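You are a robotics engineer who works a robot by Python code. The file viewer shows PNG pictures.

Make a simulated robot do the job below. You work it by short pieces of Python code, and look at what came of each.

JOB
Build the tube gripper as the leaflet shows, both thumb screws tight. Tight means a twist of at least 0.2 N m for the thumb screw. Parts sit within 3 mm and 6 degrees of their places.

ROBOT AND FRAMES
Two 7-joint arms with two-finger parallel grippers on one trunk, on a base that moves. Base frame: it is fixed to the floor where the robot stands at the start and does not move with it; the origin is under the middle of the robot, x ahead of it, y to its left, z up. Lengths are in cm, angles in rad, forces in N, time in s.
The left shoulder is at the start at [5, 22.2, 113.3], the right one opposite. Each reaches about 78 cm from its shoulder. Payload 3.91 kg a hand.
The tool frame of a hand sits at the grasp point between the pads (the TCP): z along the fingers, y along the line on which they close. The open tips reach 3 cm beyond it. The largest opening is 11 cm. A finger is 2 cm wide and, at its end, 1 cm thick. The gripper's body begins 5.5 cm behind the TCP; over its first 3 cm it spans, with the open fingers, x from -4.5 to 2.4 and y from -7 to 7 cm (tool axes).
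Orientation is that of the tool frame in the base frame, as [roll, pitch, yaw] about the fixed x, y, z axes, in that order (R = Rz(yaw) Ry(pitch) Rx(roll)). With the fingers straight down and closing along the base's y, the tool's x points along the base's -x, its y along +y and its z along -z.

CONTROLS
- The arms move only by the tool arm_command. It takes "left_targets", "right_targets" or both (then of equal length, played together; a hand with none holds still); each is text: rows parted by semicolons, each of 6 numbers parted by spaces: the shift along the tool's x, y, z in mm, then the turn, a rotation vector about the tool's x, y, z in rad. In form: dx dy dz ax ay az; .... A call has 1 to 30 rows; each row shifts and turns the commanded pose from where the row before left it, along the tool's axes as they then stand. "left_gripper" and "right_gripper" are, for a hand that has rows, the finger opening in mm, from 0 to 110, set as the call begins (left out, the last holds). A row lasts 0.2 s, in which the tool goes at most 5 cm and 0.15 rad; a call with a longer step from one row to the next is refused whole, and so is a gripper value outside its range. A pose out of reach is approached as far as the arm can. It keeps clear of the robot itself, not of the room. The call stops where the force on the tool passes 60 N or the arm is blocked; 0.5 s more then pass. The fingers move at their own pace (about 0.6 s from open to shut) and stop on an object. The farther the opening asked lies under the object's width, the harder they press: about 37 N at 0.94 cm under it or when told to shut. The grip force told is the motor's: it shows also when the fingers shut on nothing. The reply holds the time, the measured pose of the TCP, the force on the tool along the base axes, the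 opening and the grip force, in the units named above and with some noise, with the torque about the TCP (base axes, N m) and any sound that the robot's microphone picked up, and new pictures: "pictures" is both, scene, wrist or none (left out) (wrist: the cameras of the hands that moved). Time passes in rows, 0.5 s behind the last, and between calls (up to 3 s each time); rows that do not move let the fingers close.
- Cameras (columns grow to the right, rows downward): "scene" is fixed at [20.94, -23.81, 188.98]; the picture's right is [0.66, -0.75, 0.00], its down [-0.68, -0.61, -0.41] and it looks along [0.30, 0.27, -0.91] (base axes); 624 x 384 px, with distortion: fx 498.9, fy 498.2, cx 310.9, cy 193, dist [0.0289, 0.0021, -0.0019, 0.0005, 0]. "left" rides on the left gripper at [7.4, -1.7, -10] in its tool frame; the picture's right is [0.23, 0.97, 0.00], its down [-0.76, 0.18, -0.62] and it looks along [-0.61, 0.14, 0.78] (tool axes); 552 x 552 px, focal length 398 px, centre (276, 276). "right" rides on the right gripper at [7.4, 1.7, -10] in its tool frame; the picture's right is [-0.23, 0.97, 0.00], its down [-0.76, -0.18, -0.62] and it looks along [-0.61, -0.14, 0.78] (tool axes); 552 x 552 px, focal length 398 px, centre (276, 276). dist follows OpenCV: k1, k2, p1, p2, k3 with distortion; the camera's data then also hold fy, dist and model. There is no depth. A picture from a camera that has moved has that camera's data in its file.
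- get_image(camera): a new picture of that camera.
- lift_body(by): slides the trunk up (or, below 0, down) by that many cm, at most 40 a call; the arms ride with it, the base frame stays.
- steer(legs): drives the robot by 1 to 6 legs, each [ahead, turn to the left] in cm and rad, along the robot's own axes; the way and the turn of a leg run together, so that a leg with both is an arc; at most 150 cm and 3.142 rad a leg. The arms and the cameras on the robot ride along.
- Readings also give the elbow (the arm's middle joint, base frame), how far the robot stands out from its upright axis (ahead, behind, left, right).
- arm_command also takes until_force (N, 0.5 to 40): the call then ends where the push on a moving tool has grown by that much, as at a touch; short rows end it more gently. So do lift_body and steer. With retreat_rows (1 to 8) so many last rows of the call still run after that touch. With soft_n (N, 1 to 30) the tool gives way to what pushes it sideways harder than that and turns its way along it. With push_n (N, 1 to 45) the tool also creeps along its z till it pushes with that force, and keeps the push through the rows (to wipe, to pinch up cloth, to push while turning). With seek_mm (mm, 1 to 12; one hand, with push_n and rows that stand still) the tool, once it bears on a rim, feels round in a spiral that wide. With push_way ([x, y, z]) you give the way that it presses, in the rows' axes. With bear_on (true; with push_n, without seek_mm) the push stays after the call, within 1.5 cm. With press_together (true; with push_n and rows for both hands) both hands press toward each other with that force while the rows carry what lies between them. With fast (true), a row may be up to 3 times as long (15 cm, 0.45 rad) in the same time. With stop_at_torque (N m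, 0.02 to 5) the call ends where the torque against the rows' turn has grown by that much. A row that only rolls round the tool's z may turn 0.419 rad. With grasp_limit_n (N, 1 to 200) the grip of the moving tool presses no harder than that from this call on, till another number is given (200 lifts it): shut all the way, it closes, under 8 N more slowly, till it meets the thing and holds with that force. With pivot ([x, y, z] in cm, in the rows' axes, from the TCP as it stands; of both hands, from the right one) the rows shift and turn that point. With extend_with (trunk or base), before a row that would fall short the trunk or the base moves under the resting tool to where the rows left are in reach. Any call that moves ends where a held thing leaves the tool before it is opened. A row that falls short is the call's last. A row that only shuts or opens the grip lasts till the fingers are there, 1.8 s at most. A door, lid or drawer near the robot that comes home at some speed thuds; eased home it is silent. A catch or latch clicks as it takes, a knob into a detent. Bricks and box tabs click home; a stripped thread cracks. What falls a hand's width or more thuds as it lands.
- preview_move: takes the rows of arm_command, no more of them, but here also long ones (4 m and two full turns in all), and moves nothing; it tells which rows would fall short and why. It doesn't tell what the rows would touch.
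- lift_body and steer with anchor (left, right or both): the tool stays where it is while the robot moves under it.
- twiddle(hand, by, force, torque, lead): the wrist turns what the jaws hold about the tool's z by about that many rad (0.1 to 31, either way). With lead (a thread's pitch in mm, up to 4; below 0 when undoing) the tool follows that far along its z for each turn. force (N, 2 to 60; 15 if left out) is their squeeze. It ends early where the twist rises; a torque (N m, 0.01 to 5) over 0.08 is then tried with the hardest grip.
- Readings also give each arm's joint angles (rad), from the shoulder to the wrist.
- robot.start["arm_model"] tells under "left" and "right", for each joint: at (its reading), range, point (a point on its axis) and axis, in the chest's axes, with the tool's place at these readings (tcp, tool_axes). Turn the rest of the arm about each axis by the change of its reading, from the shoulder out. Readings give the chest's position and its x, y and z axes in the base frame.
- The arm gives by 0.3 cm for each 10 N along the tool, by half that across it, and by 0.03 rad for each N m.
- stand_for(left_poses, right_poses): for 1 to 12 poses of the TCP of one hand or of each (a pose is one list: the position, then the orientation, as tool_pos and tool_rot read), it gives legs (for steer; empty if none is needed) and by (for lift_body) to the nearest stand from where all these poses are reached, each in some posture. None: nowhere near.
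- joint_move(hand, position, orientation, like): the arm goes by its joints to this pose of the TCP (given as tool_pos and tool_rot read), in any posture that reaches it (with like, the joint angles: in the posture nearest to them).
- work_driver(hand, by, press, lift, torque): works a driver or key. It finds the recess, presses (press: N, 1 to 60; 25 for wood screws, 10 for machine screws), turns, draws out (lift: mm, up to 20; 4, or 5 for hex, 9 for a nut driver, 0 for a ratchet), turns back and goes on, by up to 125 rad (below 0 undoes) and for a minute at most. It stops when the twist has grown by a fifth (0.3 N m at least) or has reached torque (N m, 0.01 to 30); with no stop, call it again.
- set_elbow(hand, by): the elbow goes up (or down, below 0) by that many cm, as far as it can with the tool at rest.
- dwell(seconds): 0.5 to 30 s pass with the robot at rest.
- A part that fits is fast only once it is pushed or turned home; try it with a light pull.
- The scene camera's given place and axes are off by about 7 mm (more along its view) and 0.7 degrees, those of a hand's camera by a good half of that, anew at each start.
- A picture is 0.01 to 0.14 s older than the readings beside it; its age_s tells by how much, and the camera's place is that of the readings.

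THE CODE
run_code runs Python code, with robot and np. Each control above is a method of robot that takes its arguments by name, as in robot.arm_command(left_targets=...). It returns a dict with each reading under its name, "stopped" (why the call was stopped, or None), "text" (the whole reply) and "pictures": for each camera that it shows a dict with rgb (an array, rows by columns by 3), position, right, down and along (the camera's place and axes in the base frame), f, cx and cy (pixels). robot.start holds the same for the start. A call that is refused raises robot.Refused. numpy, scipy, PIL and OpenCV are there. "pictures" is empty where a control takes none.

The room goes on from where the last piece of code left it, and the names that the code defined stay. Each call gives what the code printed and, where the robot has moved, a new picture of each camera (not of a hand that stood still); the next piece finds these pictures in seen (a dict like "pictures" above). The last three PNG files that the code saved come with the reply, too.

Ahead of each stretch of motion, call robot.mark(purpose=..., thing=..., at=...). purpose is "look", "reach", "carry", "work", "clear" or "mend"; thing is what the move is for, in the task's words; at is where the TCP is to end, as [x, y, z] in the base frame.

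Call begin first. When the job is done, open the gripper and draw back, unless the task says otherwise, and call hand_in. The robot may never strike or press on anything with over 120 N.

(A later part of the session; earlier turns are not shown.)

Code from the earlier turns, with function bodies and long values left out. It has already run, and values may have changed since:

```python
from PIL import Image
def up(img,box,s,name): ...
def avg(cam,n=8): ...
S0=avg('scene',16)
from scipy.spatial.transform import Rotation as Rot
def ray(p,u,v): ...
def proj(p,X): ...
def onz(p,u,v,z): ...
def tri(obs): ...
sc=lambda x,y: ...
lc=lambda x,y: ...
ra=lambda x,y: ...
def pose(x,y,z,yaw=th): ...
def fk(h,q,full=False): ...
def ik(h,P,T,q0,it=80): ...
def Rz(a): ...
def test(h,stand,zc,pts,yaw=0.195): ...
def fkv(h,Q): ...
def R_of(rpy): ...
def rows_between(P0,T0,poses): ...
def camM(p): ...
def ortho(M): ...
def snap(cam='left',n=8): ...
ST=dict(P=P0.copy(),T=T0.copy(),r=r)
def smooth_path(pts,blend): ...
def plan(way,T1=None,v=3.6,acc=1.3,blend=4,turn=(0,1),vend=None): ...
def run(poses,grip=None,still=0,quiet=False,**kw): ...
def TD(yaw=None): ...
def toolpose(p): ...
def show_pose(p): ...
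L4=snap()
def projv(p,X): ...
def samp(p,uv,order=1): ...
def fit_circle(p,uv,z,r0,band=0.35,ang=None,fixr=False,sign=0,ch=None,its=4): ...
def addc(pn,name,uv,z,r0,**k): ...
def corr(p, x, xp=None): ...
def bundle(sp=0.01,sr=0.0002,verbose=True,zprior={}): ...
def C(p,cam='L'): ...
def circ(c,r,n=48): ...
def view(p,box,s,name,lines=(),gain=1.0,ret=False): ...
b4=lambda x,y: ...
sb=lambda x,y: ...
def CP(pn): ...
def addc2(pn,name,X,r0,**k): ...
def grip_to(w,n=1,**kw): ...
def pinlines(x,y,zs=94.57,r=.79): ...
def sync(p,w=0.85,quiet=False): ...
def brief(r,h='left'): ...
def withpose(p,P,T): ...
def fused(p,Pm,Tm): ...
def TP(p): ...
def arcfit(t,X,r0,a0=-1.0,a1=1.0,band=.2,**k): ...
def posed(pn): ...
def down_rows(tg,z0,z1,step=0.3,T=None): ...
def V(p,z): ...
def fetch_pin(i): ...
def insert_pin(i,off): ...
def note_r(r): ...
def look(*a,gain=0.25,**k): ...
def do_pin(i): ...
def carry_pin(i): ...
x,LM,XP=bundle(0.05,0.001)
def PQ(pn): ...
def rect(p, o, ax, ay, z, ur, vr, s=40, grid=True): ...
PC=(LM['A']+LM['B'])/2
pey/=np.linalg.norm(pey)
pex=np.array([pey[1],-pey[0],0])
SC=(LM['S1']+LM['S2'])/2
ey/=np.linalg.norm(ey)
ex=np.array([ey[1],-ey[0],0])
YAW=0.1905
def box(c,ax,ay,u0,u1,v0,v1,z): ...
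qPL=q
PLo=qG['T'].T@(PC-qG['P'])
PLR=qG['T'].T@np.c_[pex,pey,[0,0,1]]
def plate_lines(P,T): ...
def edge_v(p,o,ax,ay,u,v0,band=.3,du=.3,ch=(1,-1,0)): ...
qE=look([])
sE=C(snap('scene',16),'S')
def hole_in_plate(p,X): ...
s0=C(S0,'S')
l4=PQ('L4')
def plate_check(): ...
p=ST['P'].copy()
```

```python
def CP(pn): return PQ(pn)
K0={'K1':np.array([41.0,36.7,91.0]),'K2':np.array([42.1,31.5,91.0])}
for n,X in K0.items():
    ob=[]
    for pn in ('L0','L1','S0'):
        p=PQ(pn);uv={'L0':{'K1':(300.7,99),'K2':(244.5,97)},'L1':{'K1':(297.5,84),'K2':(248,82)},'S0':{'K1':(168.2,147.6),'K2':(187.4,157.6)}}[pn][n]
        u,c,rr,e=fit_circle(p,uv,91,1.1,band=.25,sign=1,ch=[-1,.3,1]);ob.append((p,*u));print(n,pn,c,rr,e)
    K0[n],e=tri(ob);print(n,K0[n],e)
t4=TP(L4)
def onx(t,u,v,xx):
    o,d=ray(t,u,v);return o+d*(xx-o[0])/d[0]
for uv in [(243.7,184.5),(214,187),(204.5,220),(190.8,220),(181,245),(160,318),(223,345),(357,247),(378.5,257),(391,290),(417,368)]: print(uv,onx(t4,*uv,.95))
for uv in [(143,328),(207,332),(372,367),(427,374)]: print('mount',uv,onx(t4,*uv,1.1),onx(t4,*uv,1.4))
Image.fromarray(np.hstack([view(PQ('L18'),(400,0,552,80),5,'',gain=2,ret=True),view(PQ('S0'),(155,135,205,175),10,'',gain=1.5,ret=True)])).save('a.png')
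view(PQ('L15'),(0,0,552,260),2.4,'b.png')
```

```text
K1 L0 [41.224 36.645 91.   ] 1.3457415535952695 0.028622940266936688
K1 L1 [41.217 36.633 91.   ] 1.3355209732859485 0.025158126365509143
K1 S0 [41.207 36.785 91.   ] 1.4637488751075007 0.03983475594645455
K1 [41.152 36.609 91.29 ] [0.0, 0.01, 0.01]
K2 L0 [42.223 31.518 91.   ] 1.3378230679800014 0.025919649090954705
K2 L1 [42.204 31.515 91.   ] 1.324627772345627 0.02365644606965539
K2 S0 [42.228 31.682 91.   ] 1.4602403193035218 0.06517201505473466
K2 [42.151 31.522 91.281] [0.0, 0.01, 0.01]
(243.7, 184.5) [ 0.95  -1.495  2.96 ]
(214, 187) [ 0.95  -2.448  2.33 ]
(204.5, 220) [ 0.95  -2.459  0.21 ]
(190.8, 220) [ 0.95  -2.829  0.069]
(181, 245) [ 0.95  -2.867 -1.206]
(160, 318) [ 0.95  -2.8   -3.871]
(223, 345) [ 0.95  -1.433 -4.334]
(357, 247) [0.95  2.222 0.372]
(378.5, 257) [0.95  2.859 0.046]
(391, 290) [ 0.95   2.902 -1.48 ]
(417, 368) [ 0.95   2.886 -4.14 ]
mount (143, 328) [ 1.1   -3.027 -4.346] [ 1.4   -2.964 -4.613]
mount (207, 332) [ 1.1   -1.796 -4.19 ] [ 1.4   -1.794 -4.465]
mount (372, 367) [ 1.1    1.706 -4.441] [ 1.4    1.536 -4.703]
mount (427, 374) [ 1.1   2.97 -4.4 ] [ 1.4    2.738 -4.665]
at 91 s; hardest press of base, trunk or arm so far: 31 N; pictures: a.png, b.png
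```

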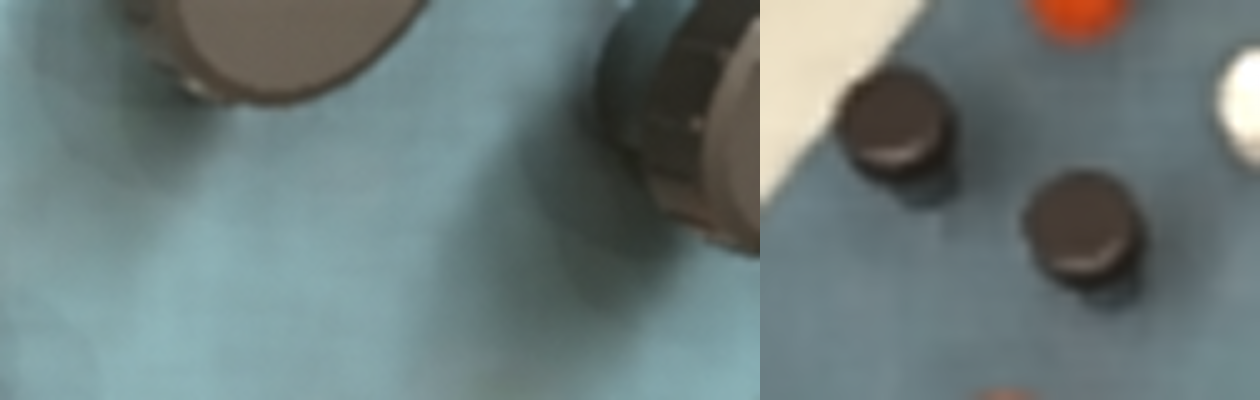

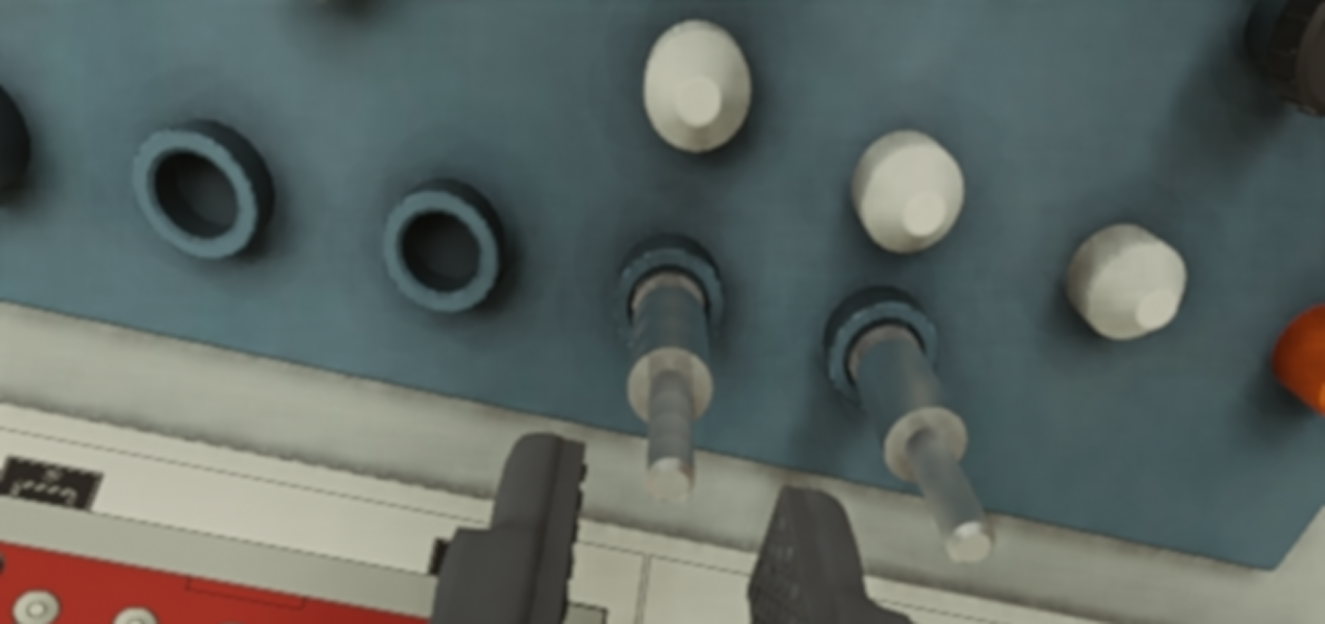

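```python
p=ST['P'].copy()
robot.mark(purpose='clear',thing='red plate',at=V(p,101.5).tolist())
grip_to(72,quiet=True)
run(plan([V(p-0.4*ex,101)],TD()),quiet=True)
K=K0['K1']
robot.mark(purpose='reach',thing='first thumb screw',at=V(K,93.7).tolist())
run(plan([V(p-2*ex+6*ey,102.5),V(K,101),V(K,97.3)],TD(),blend=[4,3],v=4),grip=40)
qK=look(['O1','O2'])
view(qK,(120,40,440,260),4,'a.png',[circ(V(K0[n],z),1.3) for n in K0 for z in (91.7,90.6)],gain=1.6)
sE=C(snap('scene',16),'S');view(sE,(300,190,510,340),6,'b.png')
for n in ('S1','S2'):
    X=LM[n]+[0,0,.5];c,rr,e=hole_in_plate(sE,X);print(n,'u,v of plate hole',(c-X)@ex,(c-X)@ey,rr,e)
print(ST['r']['left_elbow'],ST['r']['left_joint angles'])
```

```text
t 96.6 pos [40.83, 36.75, 97.08] rot [-3.138, -0.001, -2.946] F [-0.2, 0.2, -0.5] M [-0.04, 0.05, -0.02] w 4.02 g 0.2
  O1 [-0.081  0.03 ] r 0.438 e 0.008 
L28 pose [40.917 36.652 97.161] off cmd [-0.235  0.043 -0.139] tilt [-4.088 -0.146  5.172]
S1 u,v of plate hole -0.03233858100920431 -0.030685415088691447 0.3600522703075511 0.003456113959997468
S2 u,v of plate hole -0.03937438657410912 0.023893978119342487 0.3473448592202142 0.003089806770701871
[20.05, 18.11, 123.7] [1.117, 2.206, -1.772, 0.991, 2.131, -1.271, -0.466]
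at 97 s; hardest press of base, trunk or arm so far: 31 N; pictures: scene, left, a.png, b.png
```

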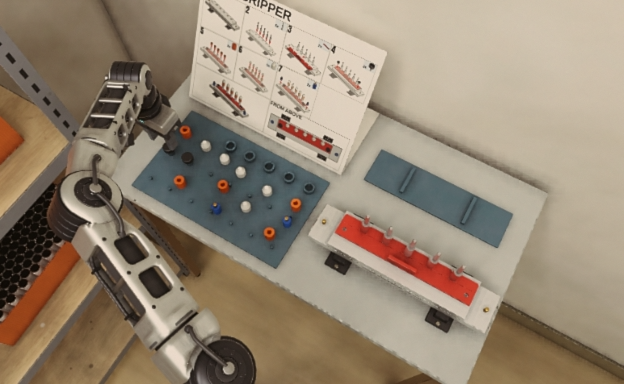

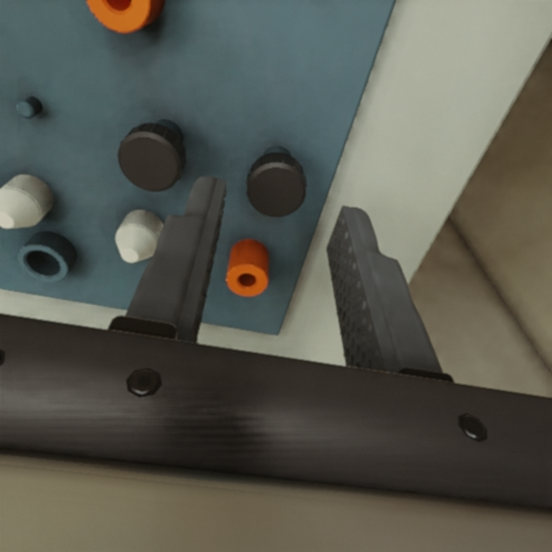

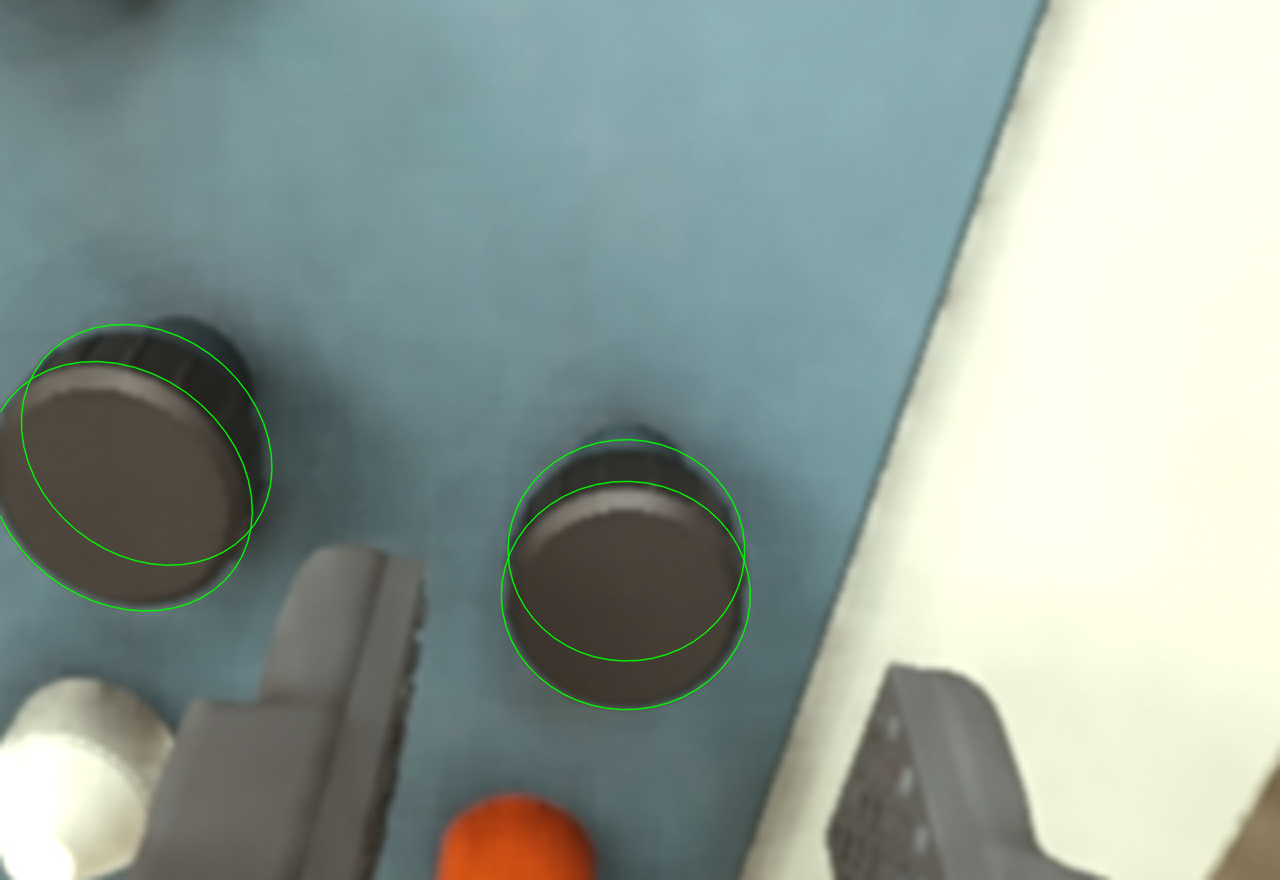

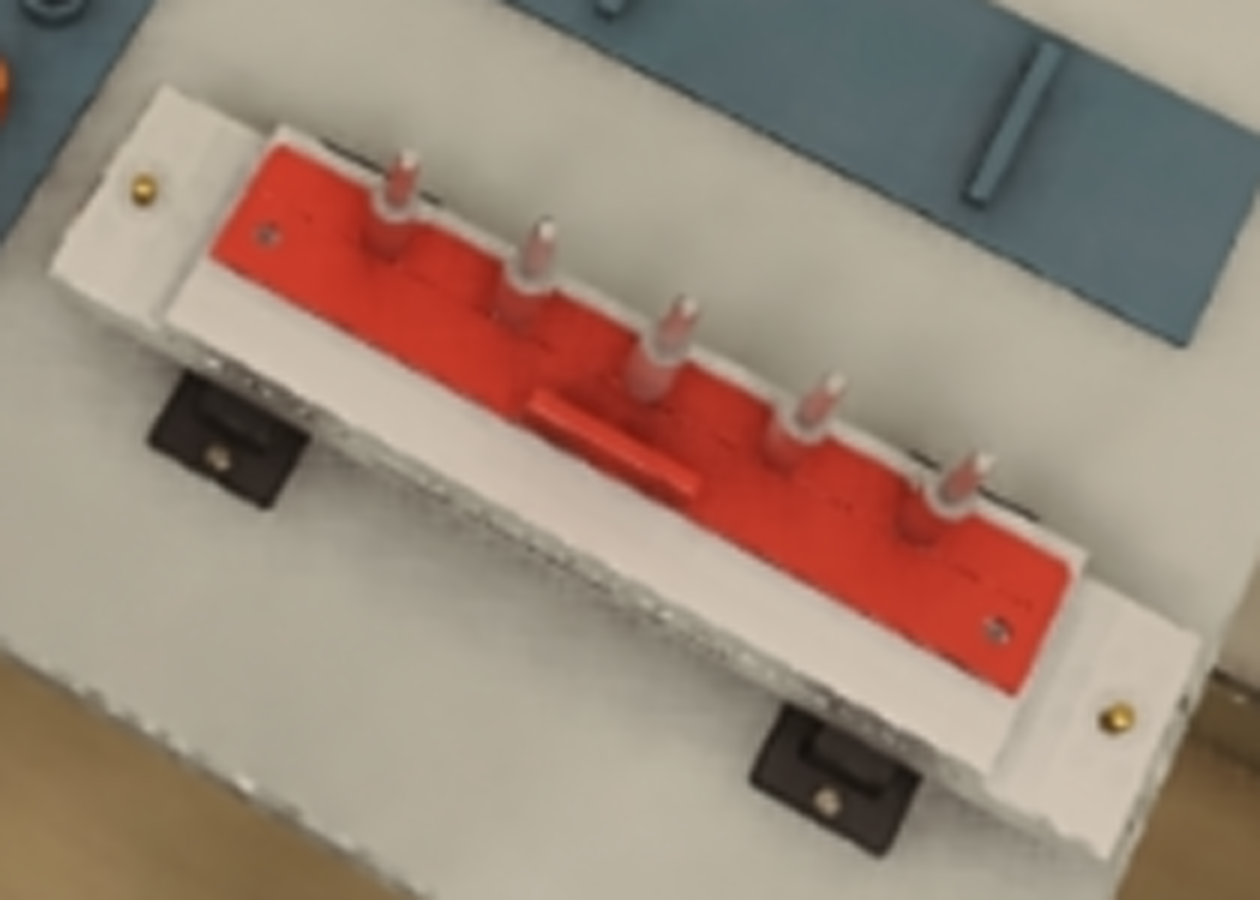

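```python
def head_fit(q,X):
    A0=np.linspace(-1.3,1.3,30)+YAW
    out=[]
    for z,r0,ang,ch in ((91.75,1.22,A0,[-1,.3,1]),(90.6,1.25,np.r_[np.linspace(1.9,2.6,12),np.linspace(3.8,4.4,12)]+YAW,[1,1,1])):
        u,c,rr,e=fit_circle(q,projv(q,V(X,z))[0],z,r0,band=.15,ang=ang,sign=1,ch=ch,fixr=True);print(z,c,e);out.append(c)
    return out
cK1=head_fit(qK,K0['K1']);cK2=head_fit(qK,K0['K2'])
view(qK,(235,135,320,225),10,'a.png',[circ(cK1[0],1.22),circ(V(cK1[0],90.6),1.25),circ(V(cK1[0],91.85),1.1),circ(V(cK1[0],88.4),.65)],gain=2)
```

```text
91.75 [41.184 36.615 91.75 ] 0.0034781556780856386
90.6 [41.202 36.63  90.6  ] 0.00666757324975097
91.75 [42.161 31.508 91.75 ] 0.004474403196241483
90.6 [42.157 31.48  90.6  ] 0.007673377289159131
at 97 s; hardest press of base, trunk or arm so far: 31 N; pictures: a.png
```

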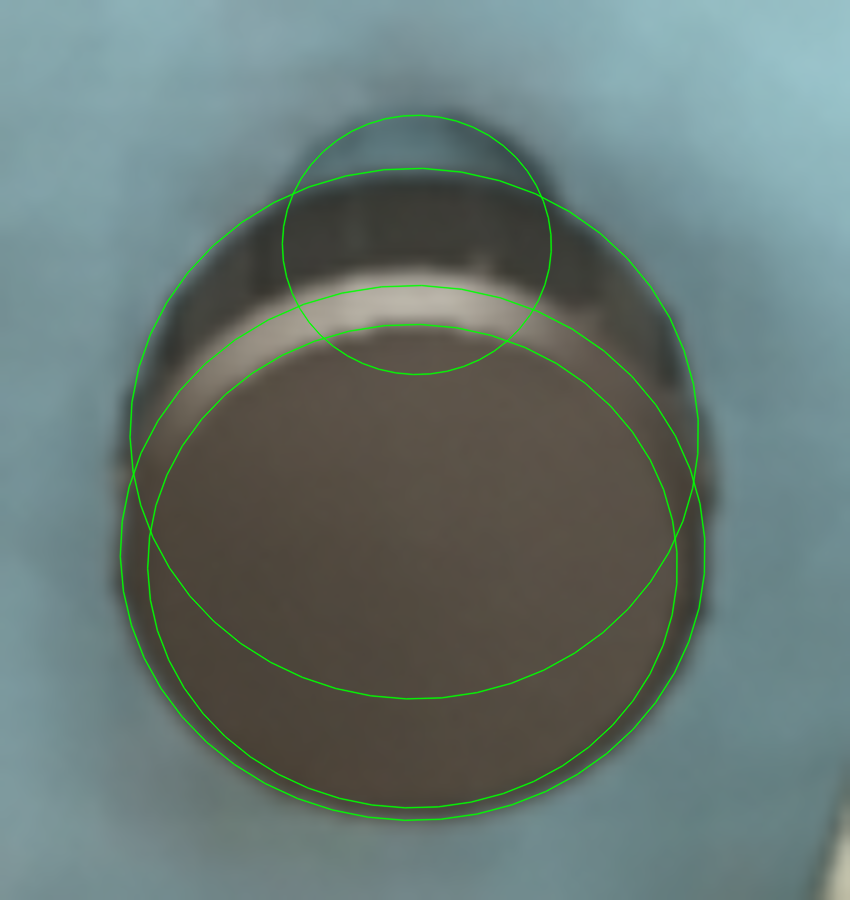

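```python
KK={'K1':np.array([41.185,36.615,91.8]),'K2':np.array([42.16,31.505,91.8])}
K=KK['K1']
run(plan([V(K,96),V(K,93.8)],TD(),v=2))
r=grip_to(0);assert 2.2<r['left_grip_width']<2.7
qg=look(['O1']);KOFF=qg['T'].T@(K-qg['P']);print('head top in tool',KOFF)
Y2=YAW-np.radians(60)
p=ST['P'].copy();S=LM['S2']
robot.mark(purpose='carry',thing='first thumb screw',at=V(S,99).tolist())
way=[V(p,103.5),V(SC-3.6*ex-8*ey,103.5),V(S,102.5),V(S,100.7)]
ps=plan(way,TD(Y2),blend=[5,3,1.2],turn=(.15,.9),v=4)
print(len(ps),robot.preview_move(left_targets=rows_between(ST['P'],ST['T'],ps))['text'])
run(ps)
qS=look([])
view(qS,(180,100,380,300),5,'a.png',[circ(V(S,94.61),.36),circ(S,.32)],gain=1.3)
print(ST['r']['text'])
```

```text
t 97.5 pos [41.26, 36.71, 93.9] rot [-3.137, -0.001, -2.946] F [-0.2, 0.2, 0.1] M [-0.05, 0.02, 0.0] w 4.02 g 0.1
t 98.1 pos [41.25, 36.71, 93.93] rot [-3.138, 0.001, -2.954] F [-0.6, 0.1, 0.2] M [-0.02, 0.0, 0.0] w 2.35 g 37.1
   >> left_mean force: [0.08, -0.3, -0.02]
  O1 [-0.069  0.077] r 0.430 e 0.004 
L29 pose [41.213 36.605 93.875] off cmd [ 0.028 -0.01   0.075] tilt [-3.265 -0.981 -2.755]
head top in tool [0.026 0.022 2.075]
23 every row is in reach
t 103.4 pos [56.31, -31.81, 100.63] rot [3.141, 0.001, 2.289] F [0.6, -0.8, 0.3] M [0.0, 0.0, 0.02] w 2.35 g 36.7
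L30 pose [ 56.302 -31.764 100.605] off cmd [ 0.169  0.212 -0.095] tilt [    0.609    -0.669 -1042.429]
time_s: 103.4
left_tool_pos: [56.31, -31.81, 100.63]
left_tool_rot: [3.141, 0.001, 2.289]
left_contact_force: [0.6, -0.8, 0.3]
left_wrist_torque: [0.0, 0.0, 0.02]
left_grip_width: 2.35
left_gripper_force: 36.7
left_joint angles: [-0.915, 2.461, 0.59, 1.494, 2.159, -1.15, 0.246]
left_elbow: [42.58, -9.12, 130.36]
right_tool_pos: [17.67, -44.95, 116.23]
right_tool_rot: [-3.141, 0.0, 2.477]
right_contact_force: [0.2, 0.1, 0.3]
right_wrist_torque: [0.01, -0.03, 0.03]
right_grip_width: 11.0
right_gripper_force: 0.1
right_joint angles: [1.918, 0.374, -1.239, 2.026, -1.063, 1.813, -1.37]
right_elbow: [3.51, -68.98, 127.58]
left joints allow a turn about the tool's z of: [3.316, -2.793]
trunk travel left (down, up): [-41.1, 7.1]
robot x, y, heading: [-1.4, -24.77, -0.662]
stands out: [54.6, 29.3, 47.4, 37.5]
chest position: [-1.64, -24.88, 116.98]
chest axes: [[0.7863, -0.6178, 0.0], [0.6178, 0.7863, 0.0], [0.0, 0.0, 1.0]]
hardest press of base, trunk or arm so far: 31 N
stops so far: 1
at 103 s; hardest press of base, trunk or arm so far: 31 N; pictures: scene, left, a.png
```

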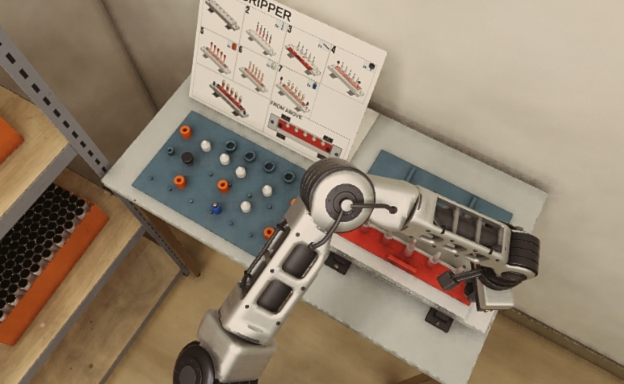

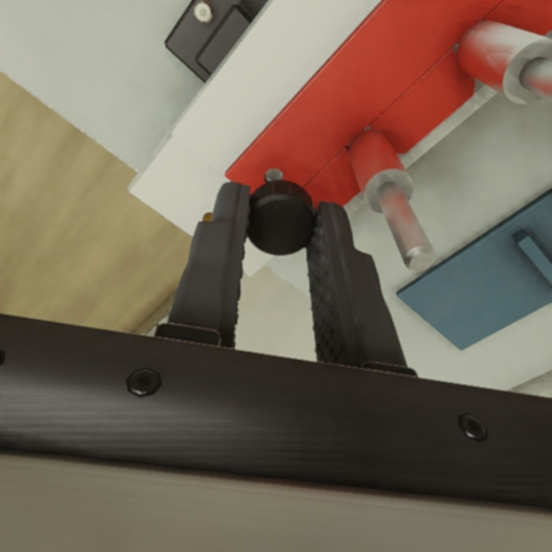

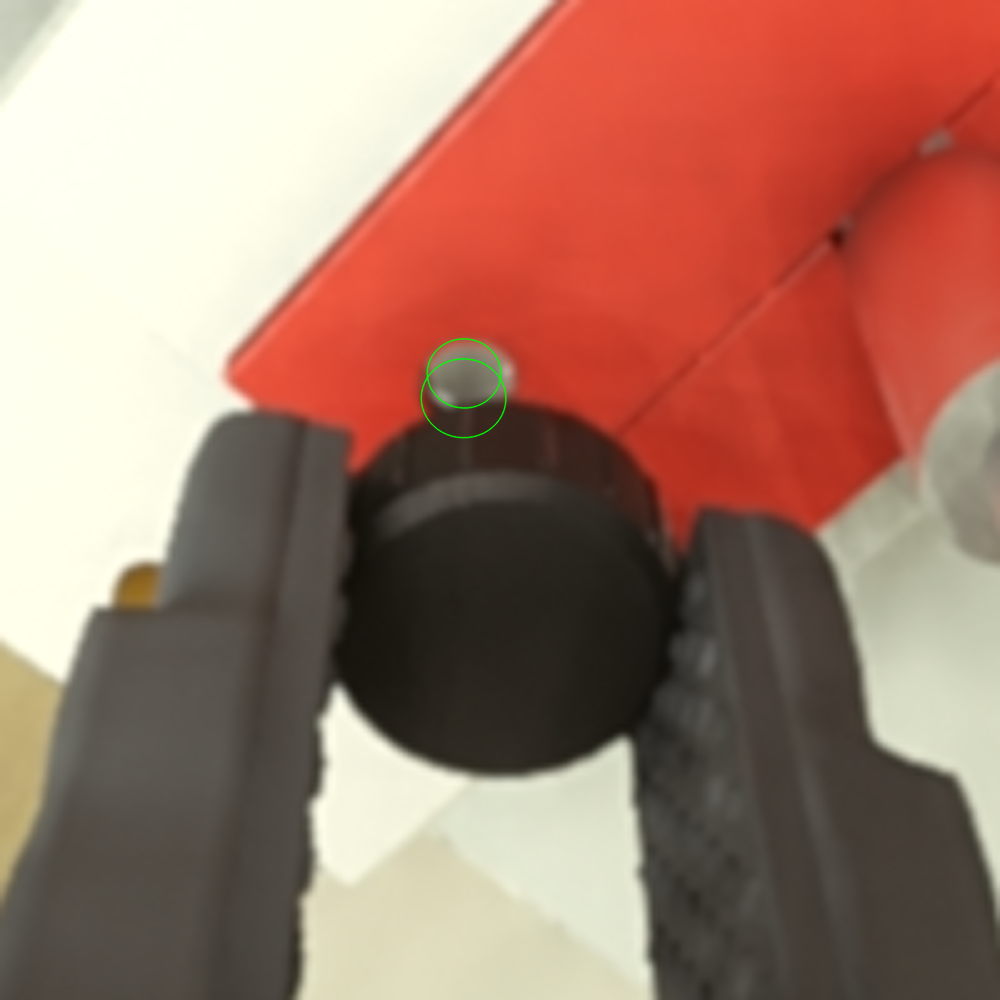

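```python
a0=Y2+np.pi-0.22
for z,r0 in ((94.61,.36),):
    print(fit_circle(qS,projv(qS,V(S,z))[0]+[1,-3],z,r0,band=.15,ang=a0+np.linspace(-1.5,1.5,30),sign=1,ch=[1,-1,0],fixr=True))
print('plate near edge',[(v,round(edge_v(qS,V(SC,SC[2]),ey,ex,v,-1.55,du=.4),3)) for v in (-13.5,-12,-10,-8,-6)])
print('block near edge',[(v,round(edge_v(qS,V(SC,SC[2]),ey,ex,v,-4.2,du=.4,ch=(1,1,1)),3)) for v in (-13,-11,-8,-6)])
print('plate end',edge_v(qS,V(SC,94.61),ex,ey,-1.1,-14.65,du=.15))
print('plate end at rest',[edge_v(PQ(n),PC,pex,pey,0.5,-14.65,du=.8,band=.5) for n in ('L2','L3')],[edge_v(PQ(n),PC,pex,pey,0.5,14.65,du=.8,band=.5) for n in ('L2','L3','L21')])
t=TP(qS);print('head',fit_circle(t,projv(t,KOFF+[0,0,.05])[0],KOFF[2]+.05,1.22,band=.15,ang=np.pi-.22+np.linspace(-.9,.9,30),sign=1,fixr=True))
Image.fromarray(np.hstack([rect(qS,S,ex,ey,94.61,(-2,2),(-2,2),s=140),rect(qS,S,ex,ey,94.11,(-2,2),(-2,2),s=140)])).save('a.png')
sE=C(snap('scene',12),'S');X=LM['S1']+[0,0,.5];view(sE,(420,250,510,330),10,'b.png')
```

```text
(array([274.283, 176.496]), array([ 56.053, -31.835,  94.61 ]), 0.36, np.float64(0.008101583173295443))
plate near edge [(-13.5, np.float64(-1.562)), (-12, np.float64(-1.571)), (-10, np.float64(-1.571)), (-8, np.float64(-1.575)), (-6, np.float64(-1.578))]
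block near edge [(-13, np.float64(-4.323)), (-11, np.float64(-4.322)), (-8, np.float64(-4.457)), (-6, np.float64(-4.215))]
plate end -14.41992912987541
plate end at rest [np.float64(-14.600058608491452), np.float64(-14.617713932366238)] [np.float64(14.676614328847549), np.float64(14.644380957103692), np.float64(14.569637326798581)]
head (array([280.522, 226.865]), array([0.074, 0.018, 2.125]), 1.22, np.float64(0.0029249061781649035))
at 103 s; hardest press of base, trunk or arm so far: 31 N; pictures: a.png, b.png
```

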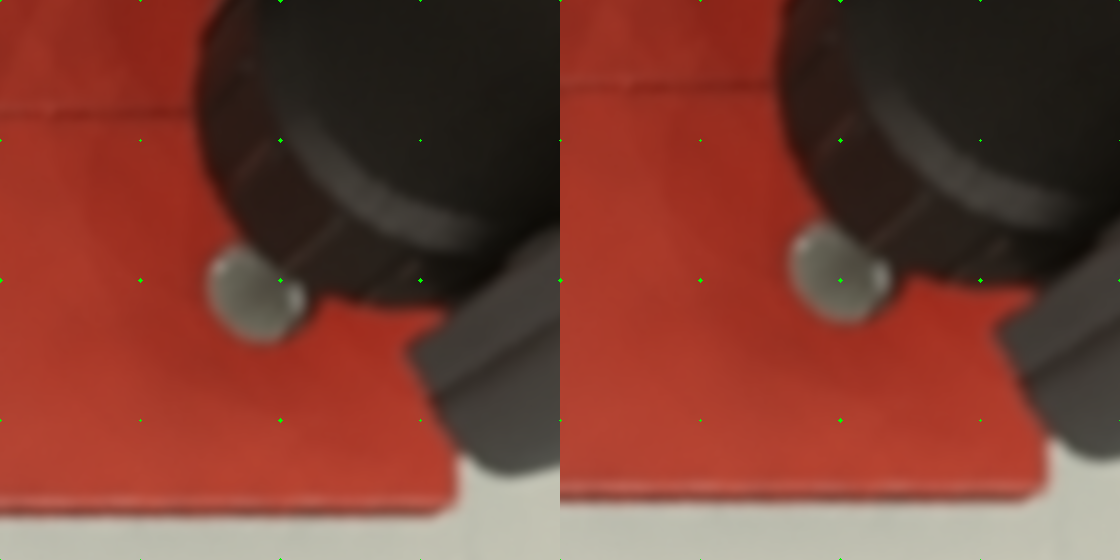

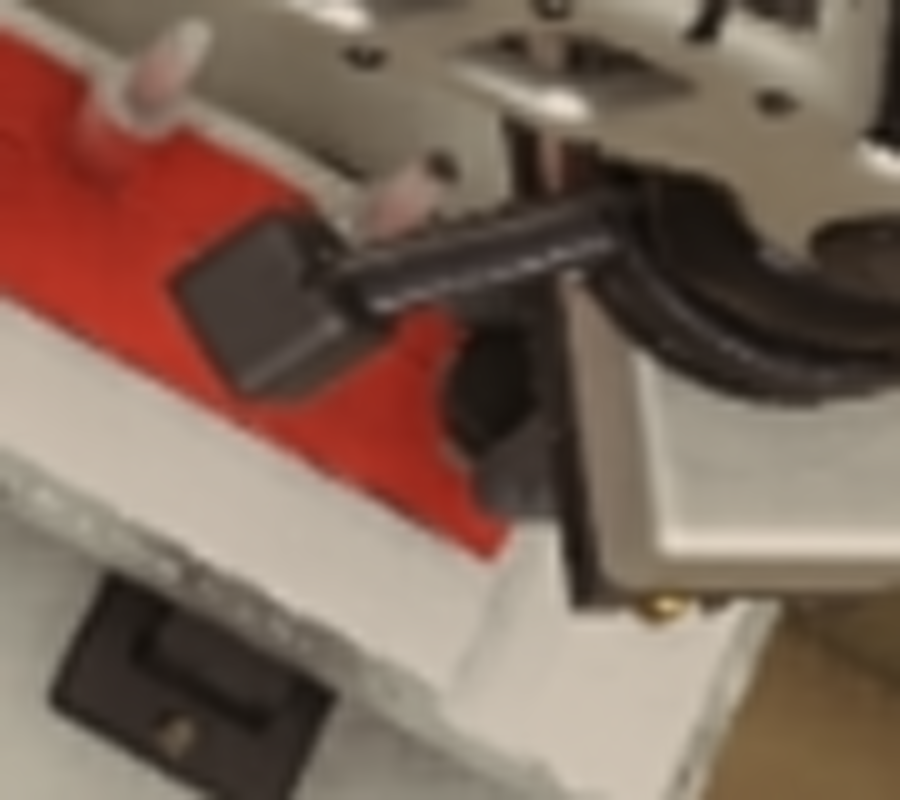

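```python
view(sE,(150,130,210,175),14,'b.png',[circ(V(KK['K1'],z),.65) for z in (88.4,89.4,90.4)],gain=1.5)
tg=np.array([56.06,-31.85,0])-TD(Y2)@np.array([0.05,0.02,0])
r=run(down_rows(tg,100.45,98.0,step=.25,T=TD(Y2)),until_force=4)
qS2=look([])
view(qS2,(180,100,380,300),5,'a.png',[circ(V(S,94.61),.36),circ(S,.32)],gain=1.3)
```

```text
t 105.9 pos [56.27, -32.03, 98.76] rot [-3.14, 0.006, 2.288] F [1.9, -1.8, 0.5] M [-0.04, 0.0, 0.01] w 2.35 g 36.9
   >> stopped in row 10 (left hand): the force on the tool changed by as much as was asked; the commanded pose now lies on the row's line, as far along as the tool got
L31 pose [ 56.229 -32.055  98.707] off cmd [-0.041 -0.025 -0.053] tilt [   -2.368    -4.369 -1044.517]
at 106 s; hardest press of base, trunk or arm so far: 31 N; pictures: scene, left, b.png, a.png
```

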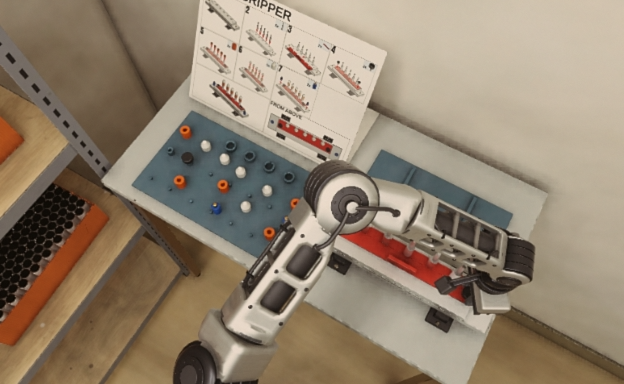

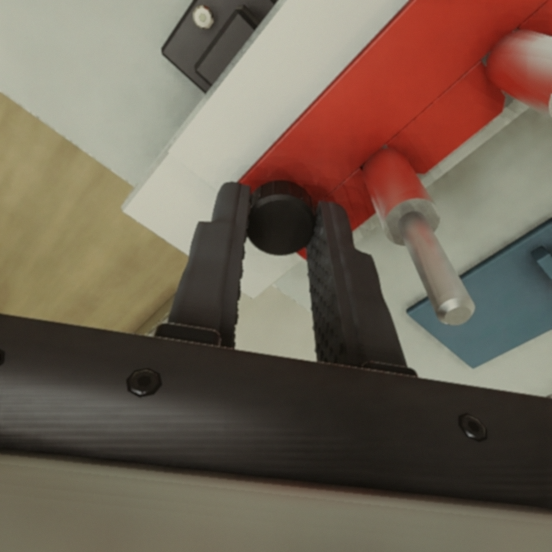

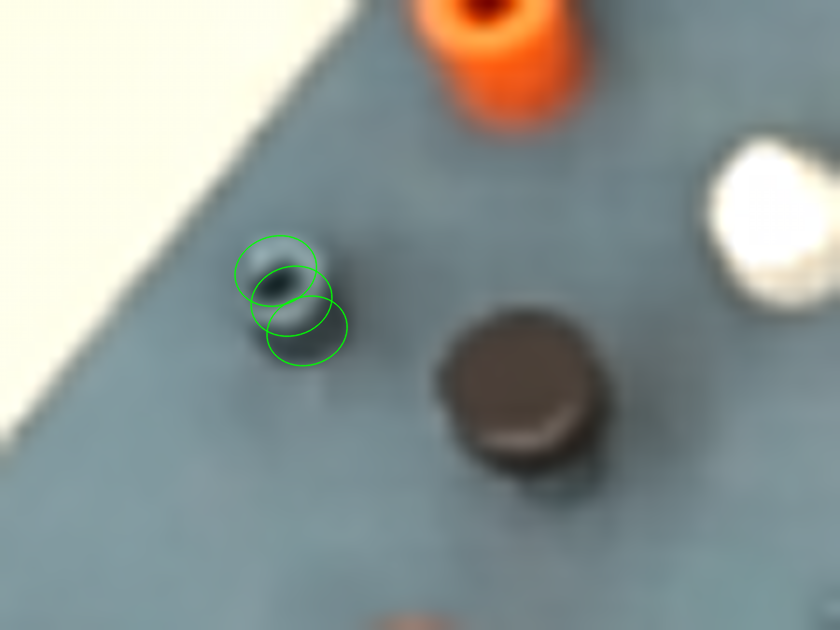

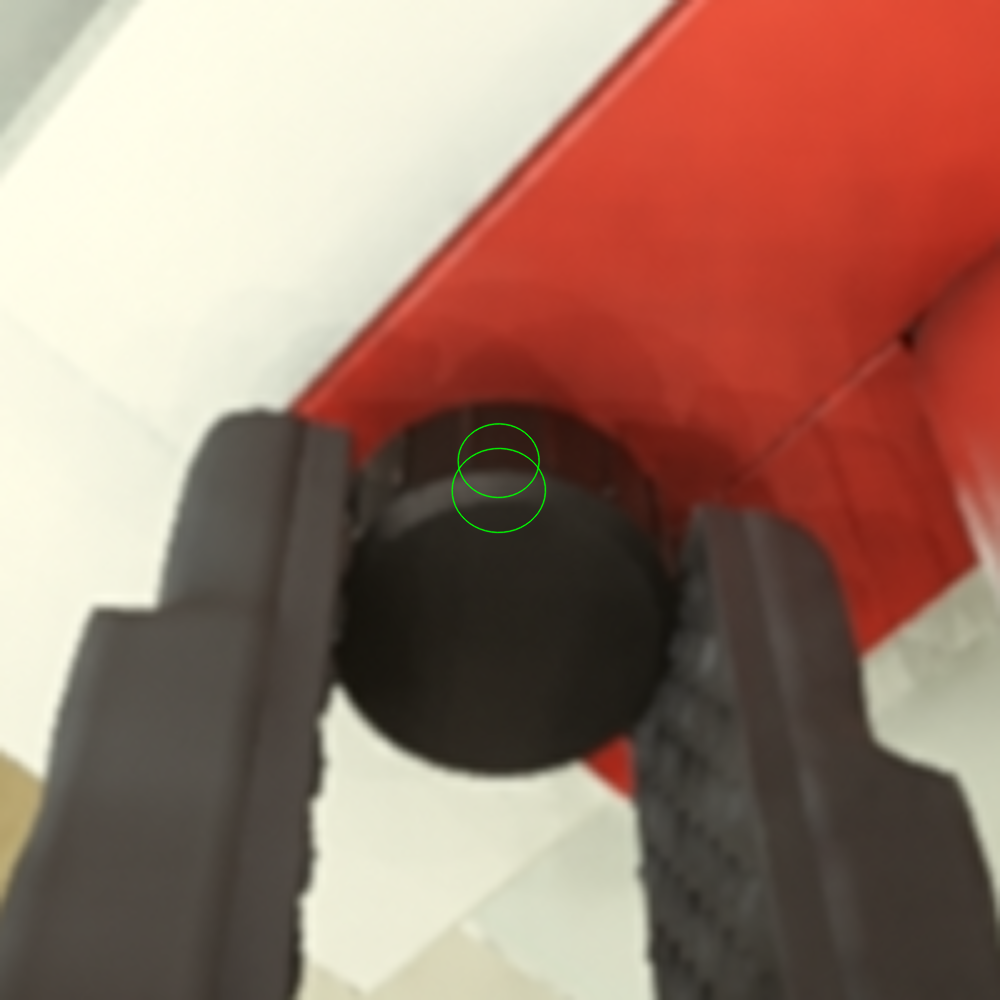

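```python
robot.mark(purpose='work',thing='first thumb screw',at=[56.2,-32.0,97.95])
p=ST['P']+[0.09,-0.11,0];T=ST['T'].copy()
rows=[(p,T)]+[(p,T@Rz(a)) for a in (0.3,0.7,1.1,1.5,1.85,2.05)]
r=run(rows,push_n=4,stop_at_torque=0.15)
ST['P']=ST['Pm'].copy()
qS3=look([])
view(qS3,(130,100,430,300),4,'a.png',[circ(V(S,94.61),.36),circ(S,.32)],gain=1.3)
print(r['text'])
```

```text
t 107.9 pos [55.96, -31.94, 98.58] rot [-3.141, 0.004, 0.237] F [-4.0, 4.0, 3.5] M [0.04, 0.01, 0.04] w 2.35 g 37.4
L32 pose [ 56.001 -31.94   98.656] off cmd [0.041 0.    0.076] tilt [   -6.642    -0.506 -3094.817]
time_s: 107.9
left_tool_pos: [55.96, -31.94, 98.58]
left_tool_rot: [-3.141, 0.004, 0.237]
left_contact_force: [-4.0, 4.0, 3.5]
left_wrist_torque: [0.04, 0.01, 0.04]
left_grip_width: 2.35
left_gripper_force: 37.4
left_joint angles: [-1.087, 2.354, 0.843, 1.499, 1.957, -1.248, -1.716]
left_elbow: [44.18, -7.36, 125.9]
right_tool_pos: [17.71, -44.86, 116.26]
right_tool_rot: [-3.141, 0.001, 2.476]
right_contact_force: [0.4, 0.2, 0.4]
right_wrist_torque: [0.02, 0.01, 0.03]
right_grip_width: 11.0
right_gripper_force: 0.1
right_joint angles: [1.918, 0.374, -1.239, 2.026, -1.063, 1.813, -1.37]
right_elbow: [3.51, -68.98, 127.58]
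left joints allow a turn about the tool's z of: [1.222, -4.887]
trunk travel left (down, up): [-41.3, 7.0]
robot x, y, heading: [-1.41, -24.77, -0.662]
stands out: [55.7, 29.3, 49.6, 37.5]
chest position: [-1.7, -24.82, 117.04]
chest axes: [[0.7864, -0.6177, 0.0009], [0.6177, 0.7864, 0.0001], [-0.0007, 0.0004, 1.0]]
hardest press of base, trunk or arm so far: 31 N
stops so far: 1
at 108 s; hardest press of base, trunk or arm so far: 31 N; pictures: scene, left, a.png
```

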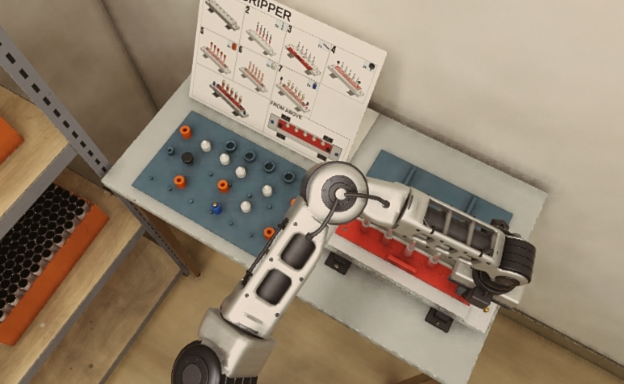

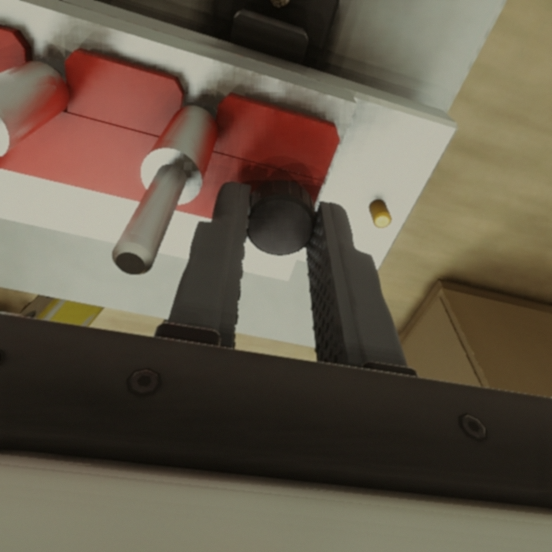

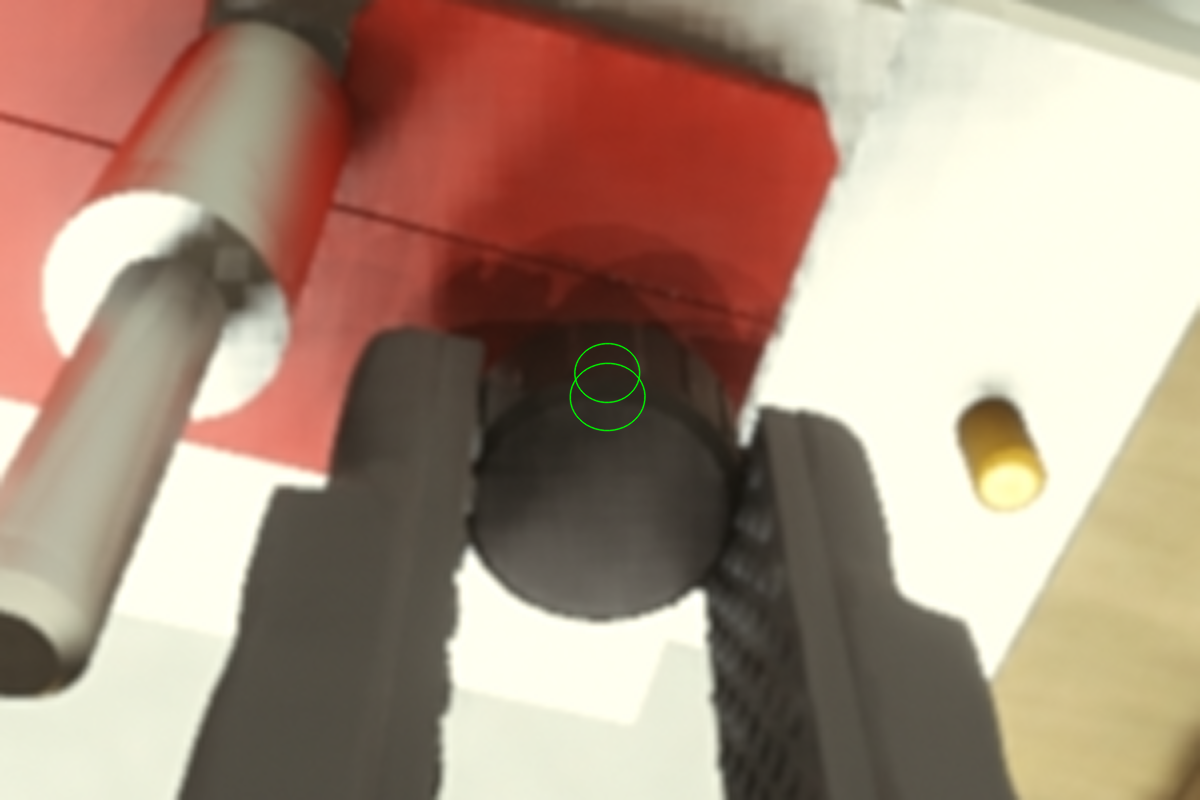

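```python
ST['P']=np.array([56.2,-32.0,ST['P'][2]-0.08])
T=ST['T'].copy();pa=np.array([56.13,-31.98,98.6])
a_end=Rot.from_matrix(T.T@TD(Y2)).as_rotvec()[2];print(a_end)
Tb=Rot.from_rotvec([0.003,0,0]).as_matrix()
rows=[(ST['P'].copy(),T),(pa,T)]+[(pa,T@Rz(a_end*f)) for f in (.15,.35,.55,.75,.92,1)]
r=run(rows,grip=33)
qT0=look([])
def head_z(q,Sx):
    # height of the head's top from its far outline, with the axis known in the tool
    t=TP(q);o=q['T'].T@(V(Sx,0)-V(q['P'],0))
    u,c,rr,e=fit_circle(t,projv(t,[o[0],o[1],2.15])[0],2.15,1.22,band=.3,ang=np.pi-.22+np.linspace(-.9,.9,30),sign=1,fixr=True)
    return c,o,e
print(head_z(qT0,S))
r=robot.twiddle(hand='left',by=2.0,force=15,torque=0.3,lead=1.25);print(r['text']);note_r(r)
```

```text
-2.0489042371099258
t 111.0 pos [56.07, -32.02, 98.56] rot [3.139, 0.002, 2.29] F [0.2, 0.7, 0.7] M [0.05, 0.01, 0.01] w 3.36 g 0.0
L33 pose [ 56.032 -32.077  98.576] off cmd [-0.098 -0.097 -0.024] tilt [    1.164    -1.559 -1042.895]
(array([-0.019,  0.124,  2.15 ]), array([0.01 , 0.143, 0.   ]), np.float64(0.002534728800966778))
time_s: 117.9
left_tool_pos: [55.89, -31.99, 98.56]
left_tool_rot: [3.141, 0.003, 0.283]
left_contact_force: [0.9, 0.9, 0.4]
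left_mean force: [-0.19, 0.25, -0.01]
left_wrist_torque: [-0.03, 0.02, -0.02]
left_grip_width: 3.74
left_gripper_force: 0.1
left_joint angles: [-1.084, 2.351, 0.838, 1.508, 1.951, -1.239, -1.667]
left_elbow: [44.2, -7.02, 125.98]
right_tool_pos: [17.7, -45.05, 116.24]
right_tool_rot: [-3.141, -0.001, 2.475]
right_contact_force: [0.3, -0.2, -0.1]
right_mean force: [-0.17, -0.01, 0.11]
right_wrist_torque: [-0.01, -0.03, 0.03]
right_grip_width: 11.0
right_gripper_force: 0.0
right_joint angles: [1.918, 0.374, -1.239, 2.026, -1.063, 1.813, -1.37]
right_elbow: [3.51, -68.98, 127.58]
trunk travel left (down, up): [-41.3, 7.0]
robot x, y, heading: [-1.4, -24.77, -0.662]
stands out: [55.7, 29.3, 49.7, 37.5]
chest position: [-1.66, -24.87, 117.12]
chest axes: [[0.7863, -0.6178, 0.0], [0.6178, 0.7863, 0.0], [0.0, 0.0, 1.0]]
hardest press of base, trunk or arm so far: 31 N
stops so far: 1
fingers rolled: 2.007
strokes: 2
at 118 s; hardest press of base, trunk or arm so far: 31 N; pictures: scene, left
```

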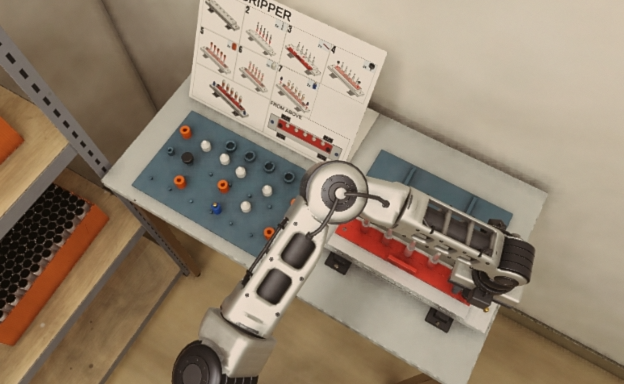

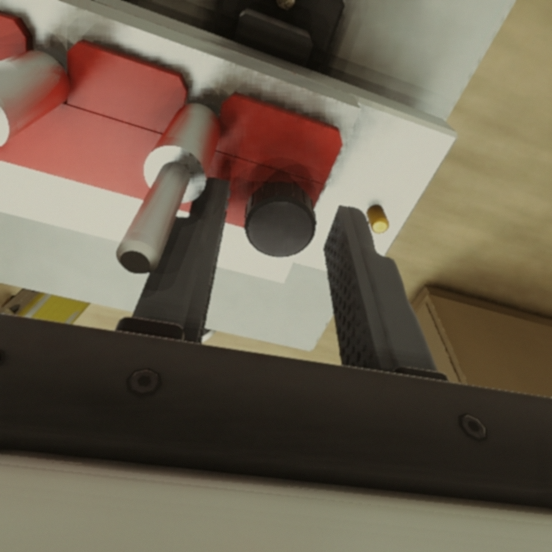

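```python
ST['P']=ST['Pm'].copy();ST['T']=ST['Tm'].copy()
qT1=look([],gain=0.5);print(head_z(qT1,S))
STK=2.04
def stroke(pa,Y,tq=0.12,ang=STK,lim=None):
    T=ST['T'].copy();Ts=TD(Y);a=Rot.from_matrix(T.T@Ts).as_rotvec()[2];n=max(1,int(np.ceil(abs(a)/0.41)))
    T1=Ts@Rz(-a)
    r0=run([(np.array(pa),T1)]+[(np.array(pa),T1@Rz(a*(k+1)/n)) for k in range(n)],grip=31.5,quiet=True) if abs(ST['r']['left_grip_width']-3.15)<.7 else None
    if r0 is None:
        r0=run([(ST['P'].copy(),T),(np.array(pa),T1)]+[(np.array(pa),T1@Rz(a*(k+1)/n)) for k in range(n)],grip=31.5,quiet=True)
    assert not r0['stopped'],r0['text']
    n=int(np.ceil(ang/0.41))
    r=run([(np.array(pa),Ts)]+[(np.array(pa),Ts@Rz(ang*(k+1)/n)) for k in range(n)],grip=0,stop_at_torque=tq,quiet=True)
    print('back',r0['left_tool_pos'],end=' | ');brief(r)
    return r
zc=98.5
for k in range(3):
    r=stroke([56.12,-31.98,zc],Y2);zc-=0.04
    if r['stopped']: break
qT2=look([],gain=0);print(head_z(qT2,S))
Image.fromarray(np.hstack([view(q_,(200,130,410,290),3,'',gain=1.3,ret=True) for q_ in (qS3,qT2)])).save('a.png')
```

```text
L34 pose [ 55.962 -32.001  98.589] off cmd [ 0.072 -0.011  0.029] tilt [   -1.086    -2.382 -3050.113]
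(array([-0.024,  0.029,  2.15 ]), array([ 0.172,  0.024, -0.   ]), np.float64(0.0030338380578008974))
back [56.2, -32.03, 98.49] | t 121.4 pos [56.04, -31.94, 98.53] rot [3.138, 0.0, 0.247] F [-1.7, -2.1, 0.7] M [0.01, 0.03, 0.02] w 2.33 g 36.9
back [56.08, -31.89, 98.45] | t 125.2 pos [56.13, -32.08, 98.42] rot [3.141, -0.003, 0.251] F [-1.6, -1.7, 0.1] M [-0.21, 0.16, 0.04] w 2.32 g 37.2
back [56.06, -31.92, 98.44] | t 129.1 pos [56.09, -32.1, 98.4] rot [-3.142, 0.002, 0.246] F [-3.2, -2.8, -0.5] M [-0.04, -0.02, 0.02] w 2.32 g 36.9
L35 pose [ 56.073 -32.091  98.46 ] off cmd [-0.047 -0.111  0.04 ] tilt [   -1.777    -0.091 -3086.951]
(array([-0.2  ,  0.052,  2.15 ]), array([ 0.087, -0.097, -0.   ]), np.float64(0.0031059811499975915))
at 129 s; hardest press of base, trunk or arm so far: 31 N; pictures: scene, left, a.png
```

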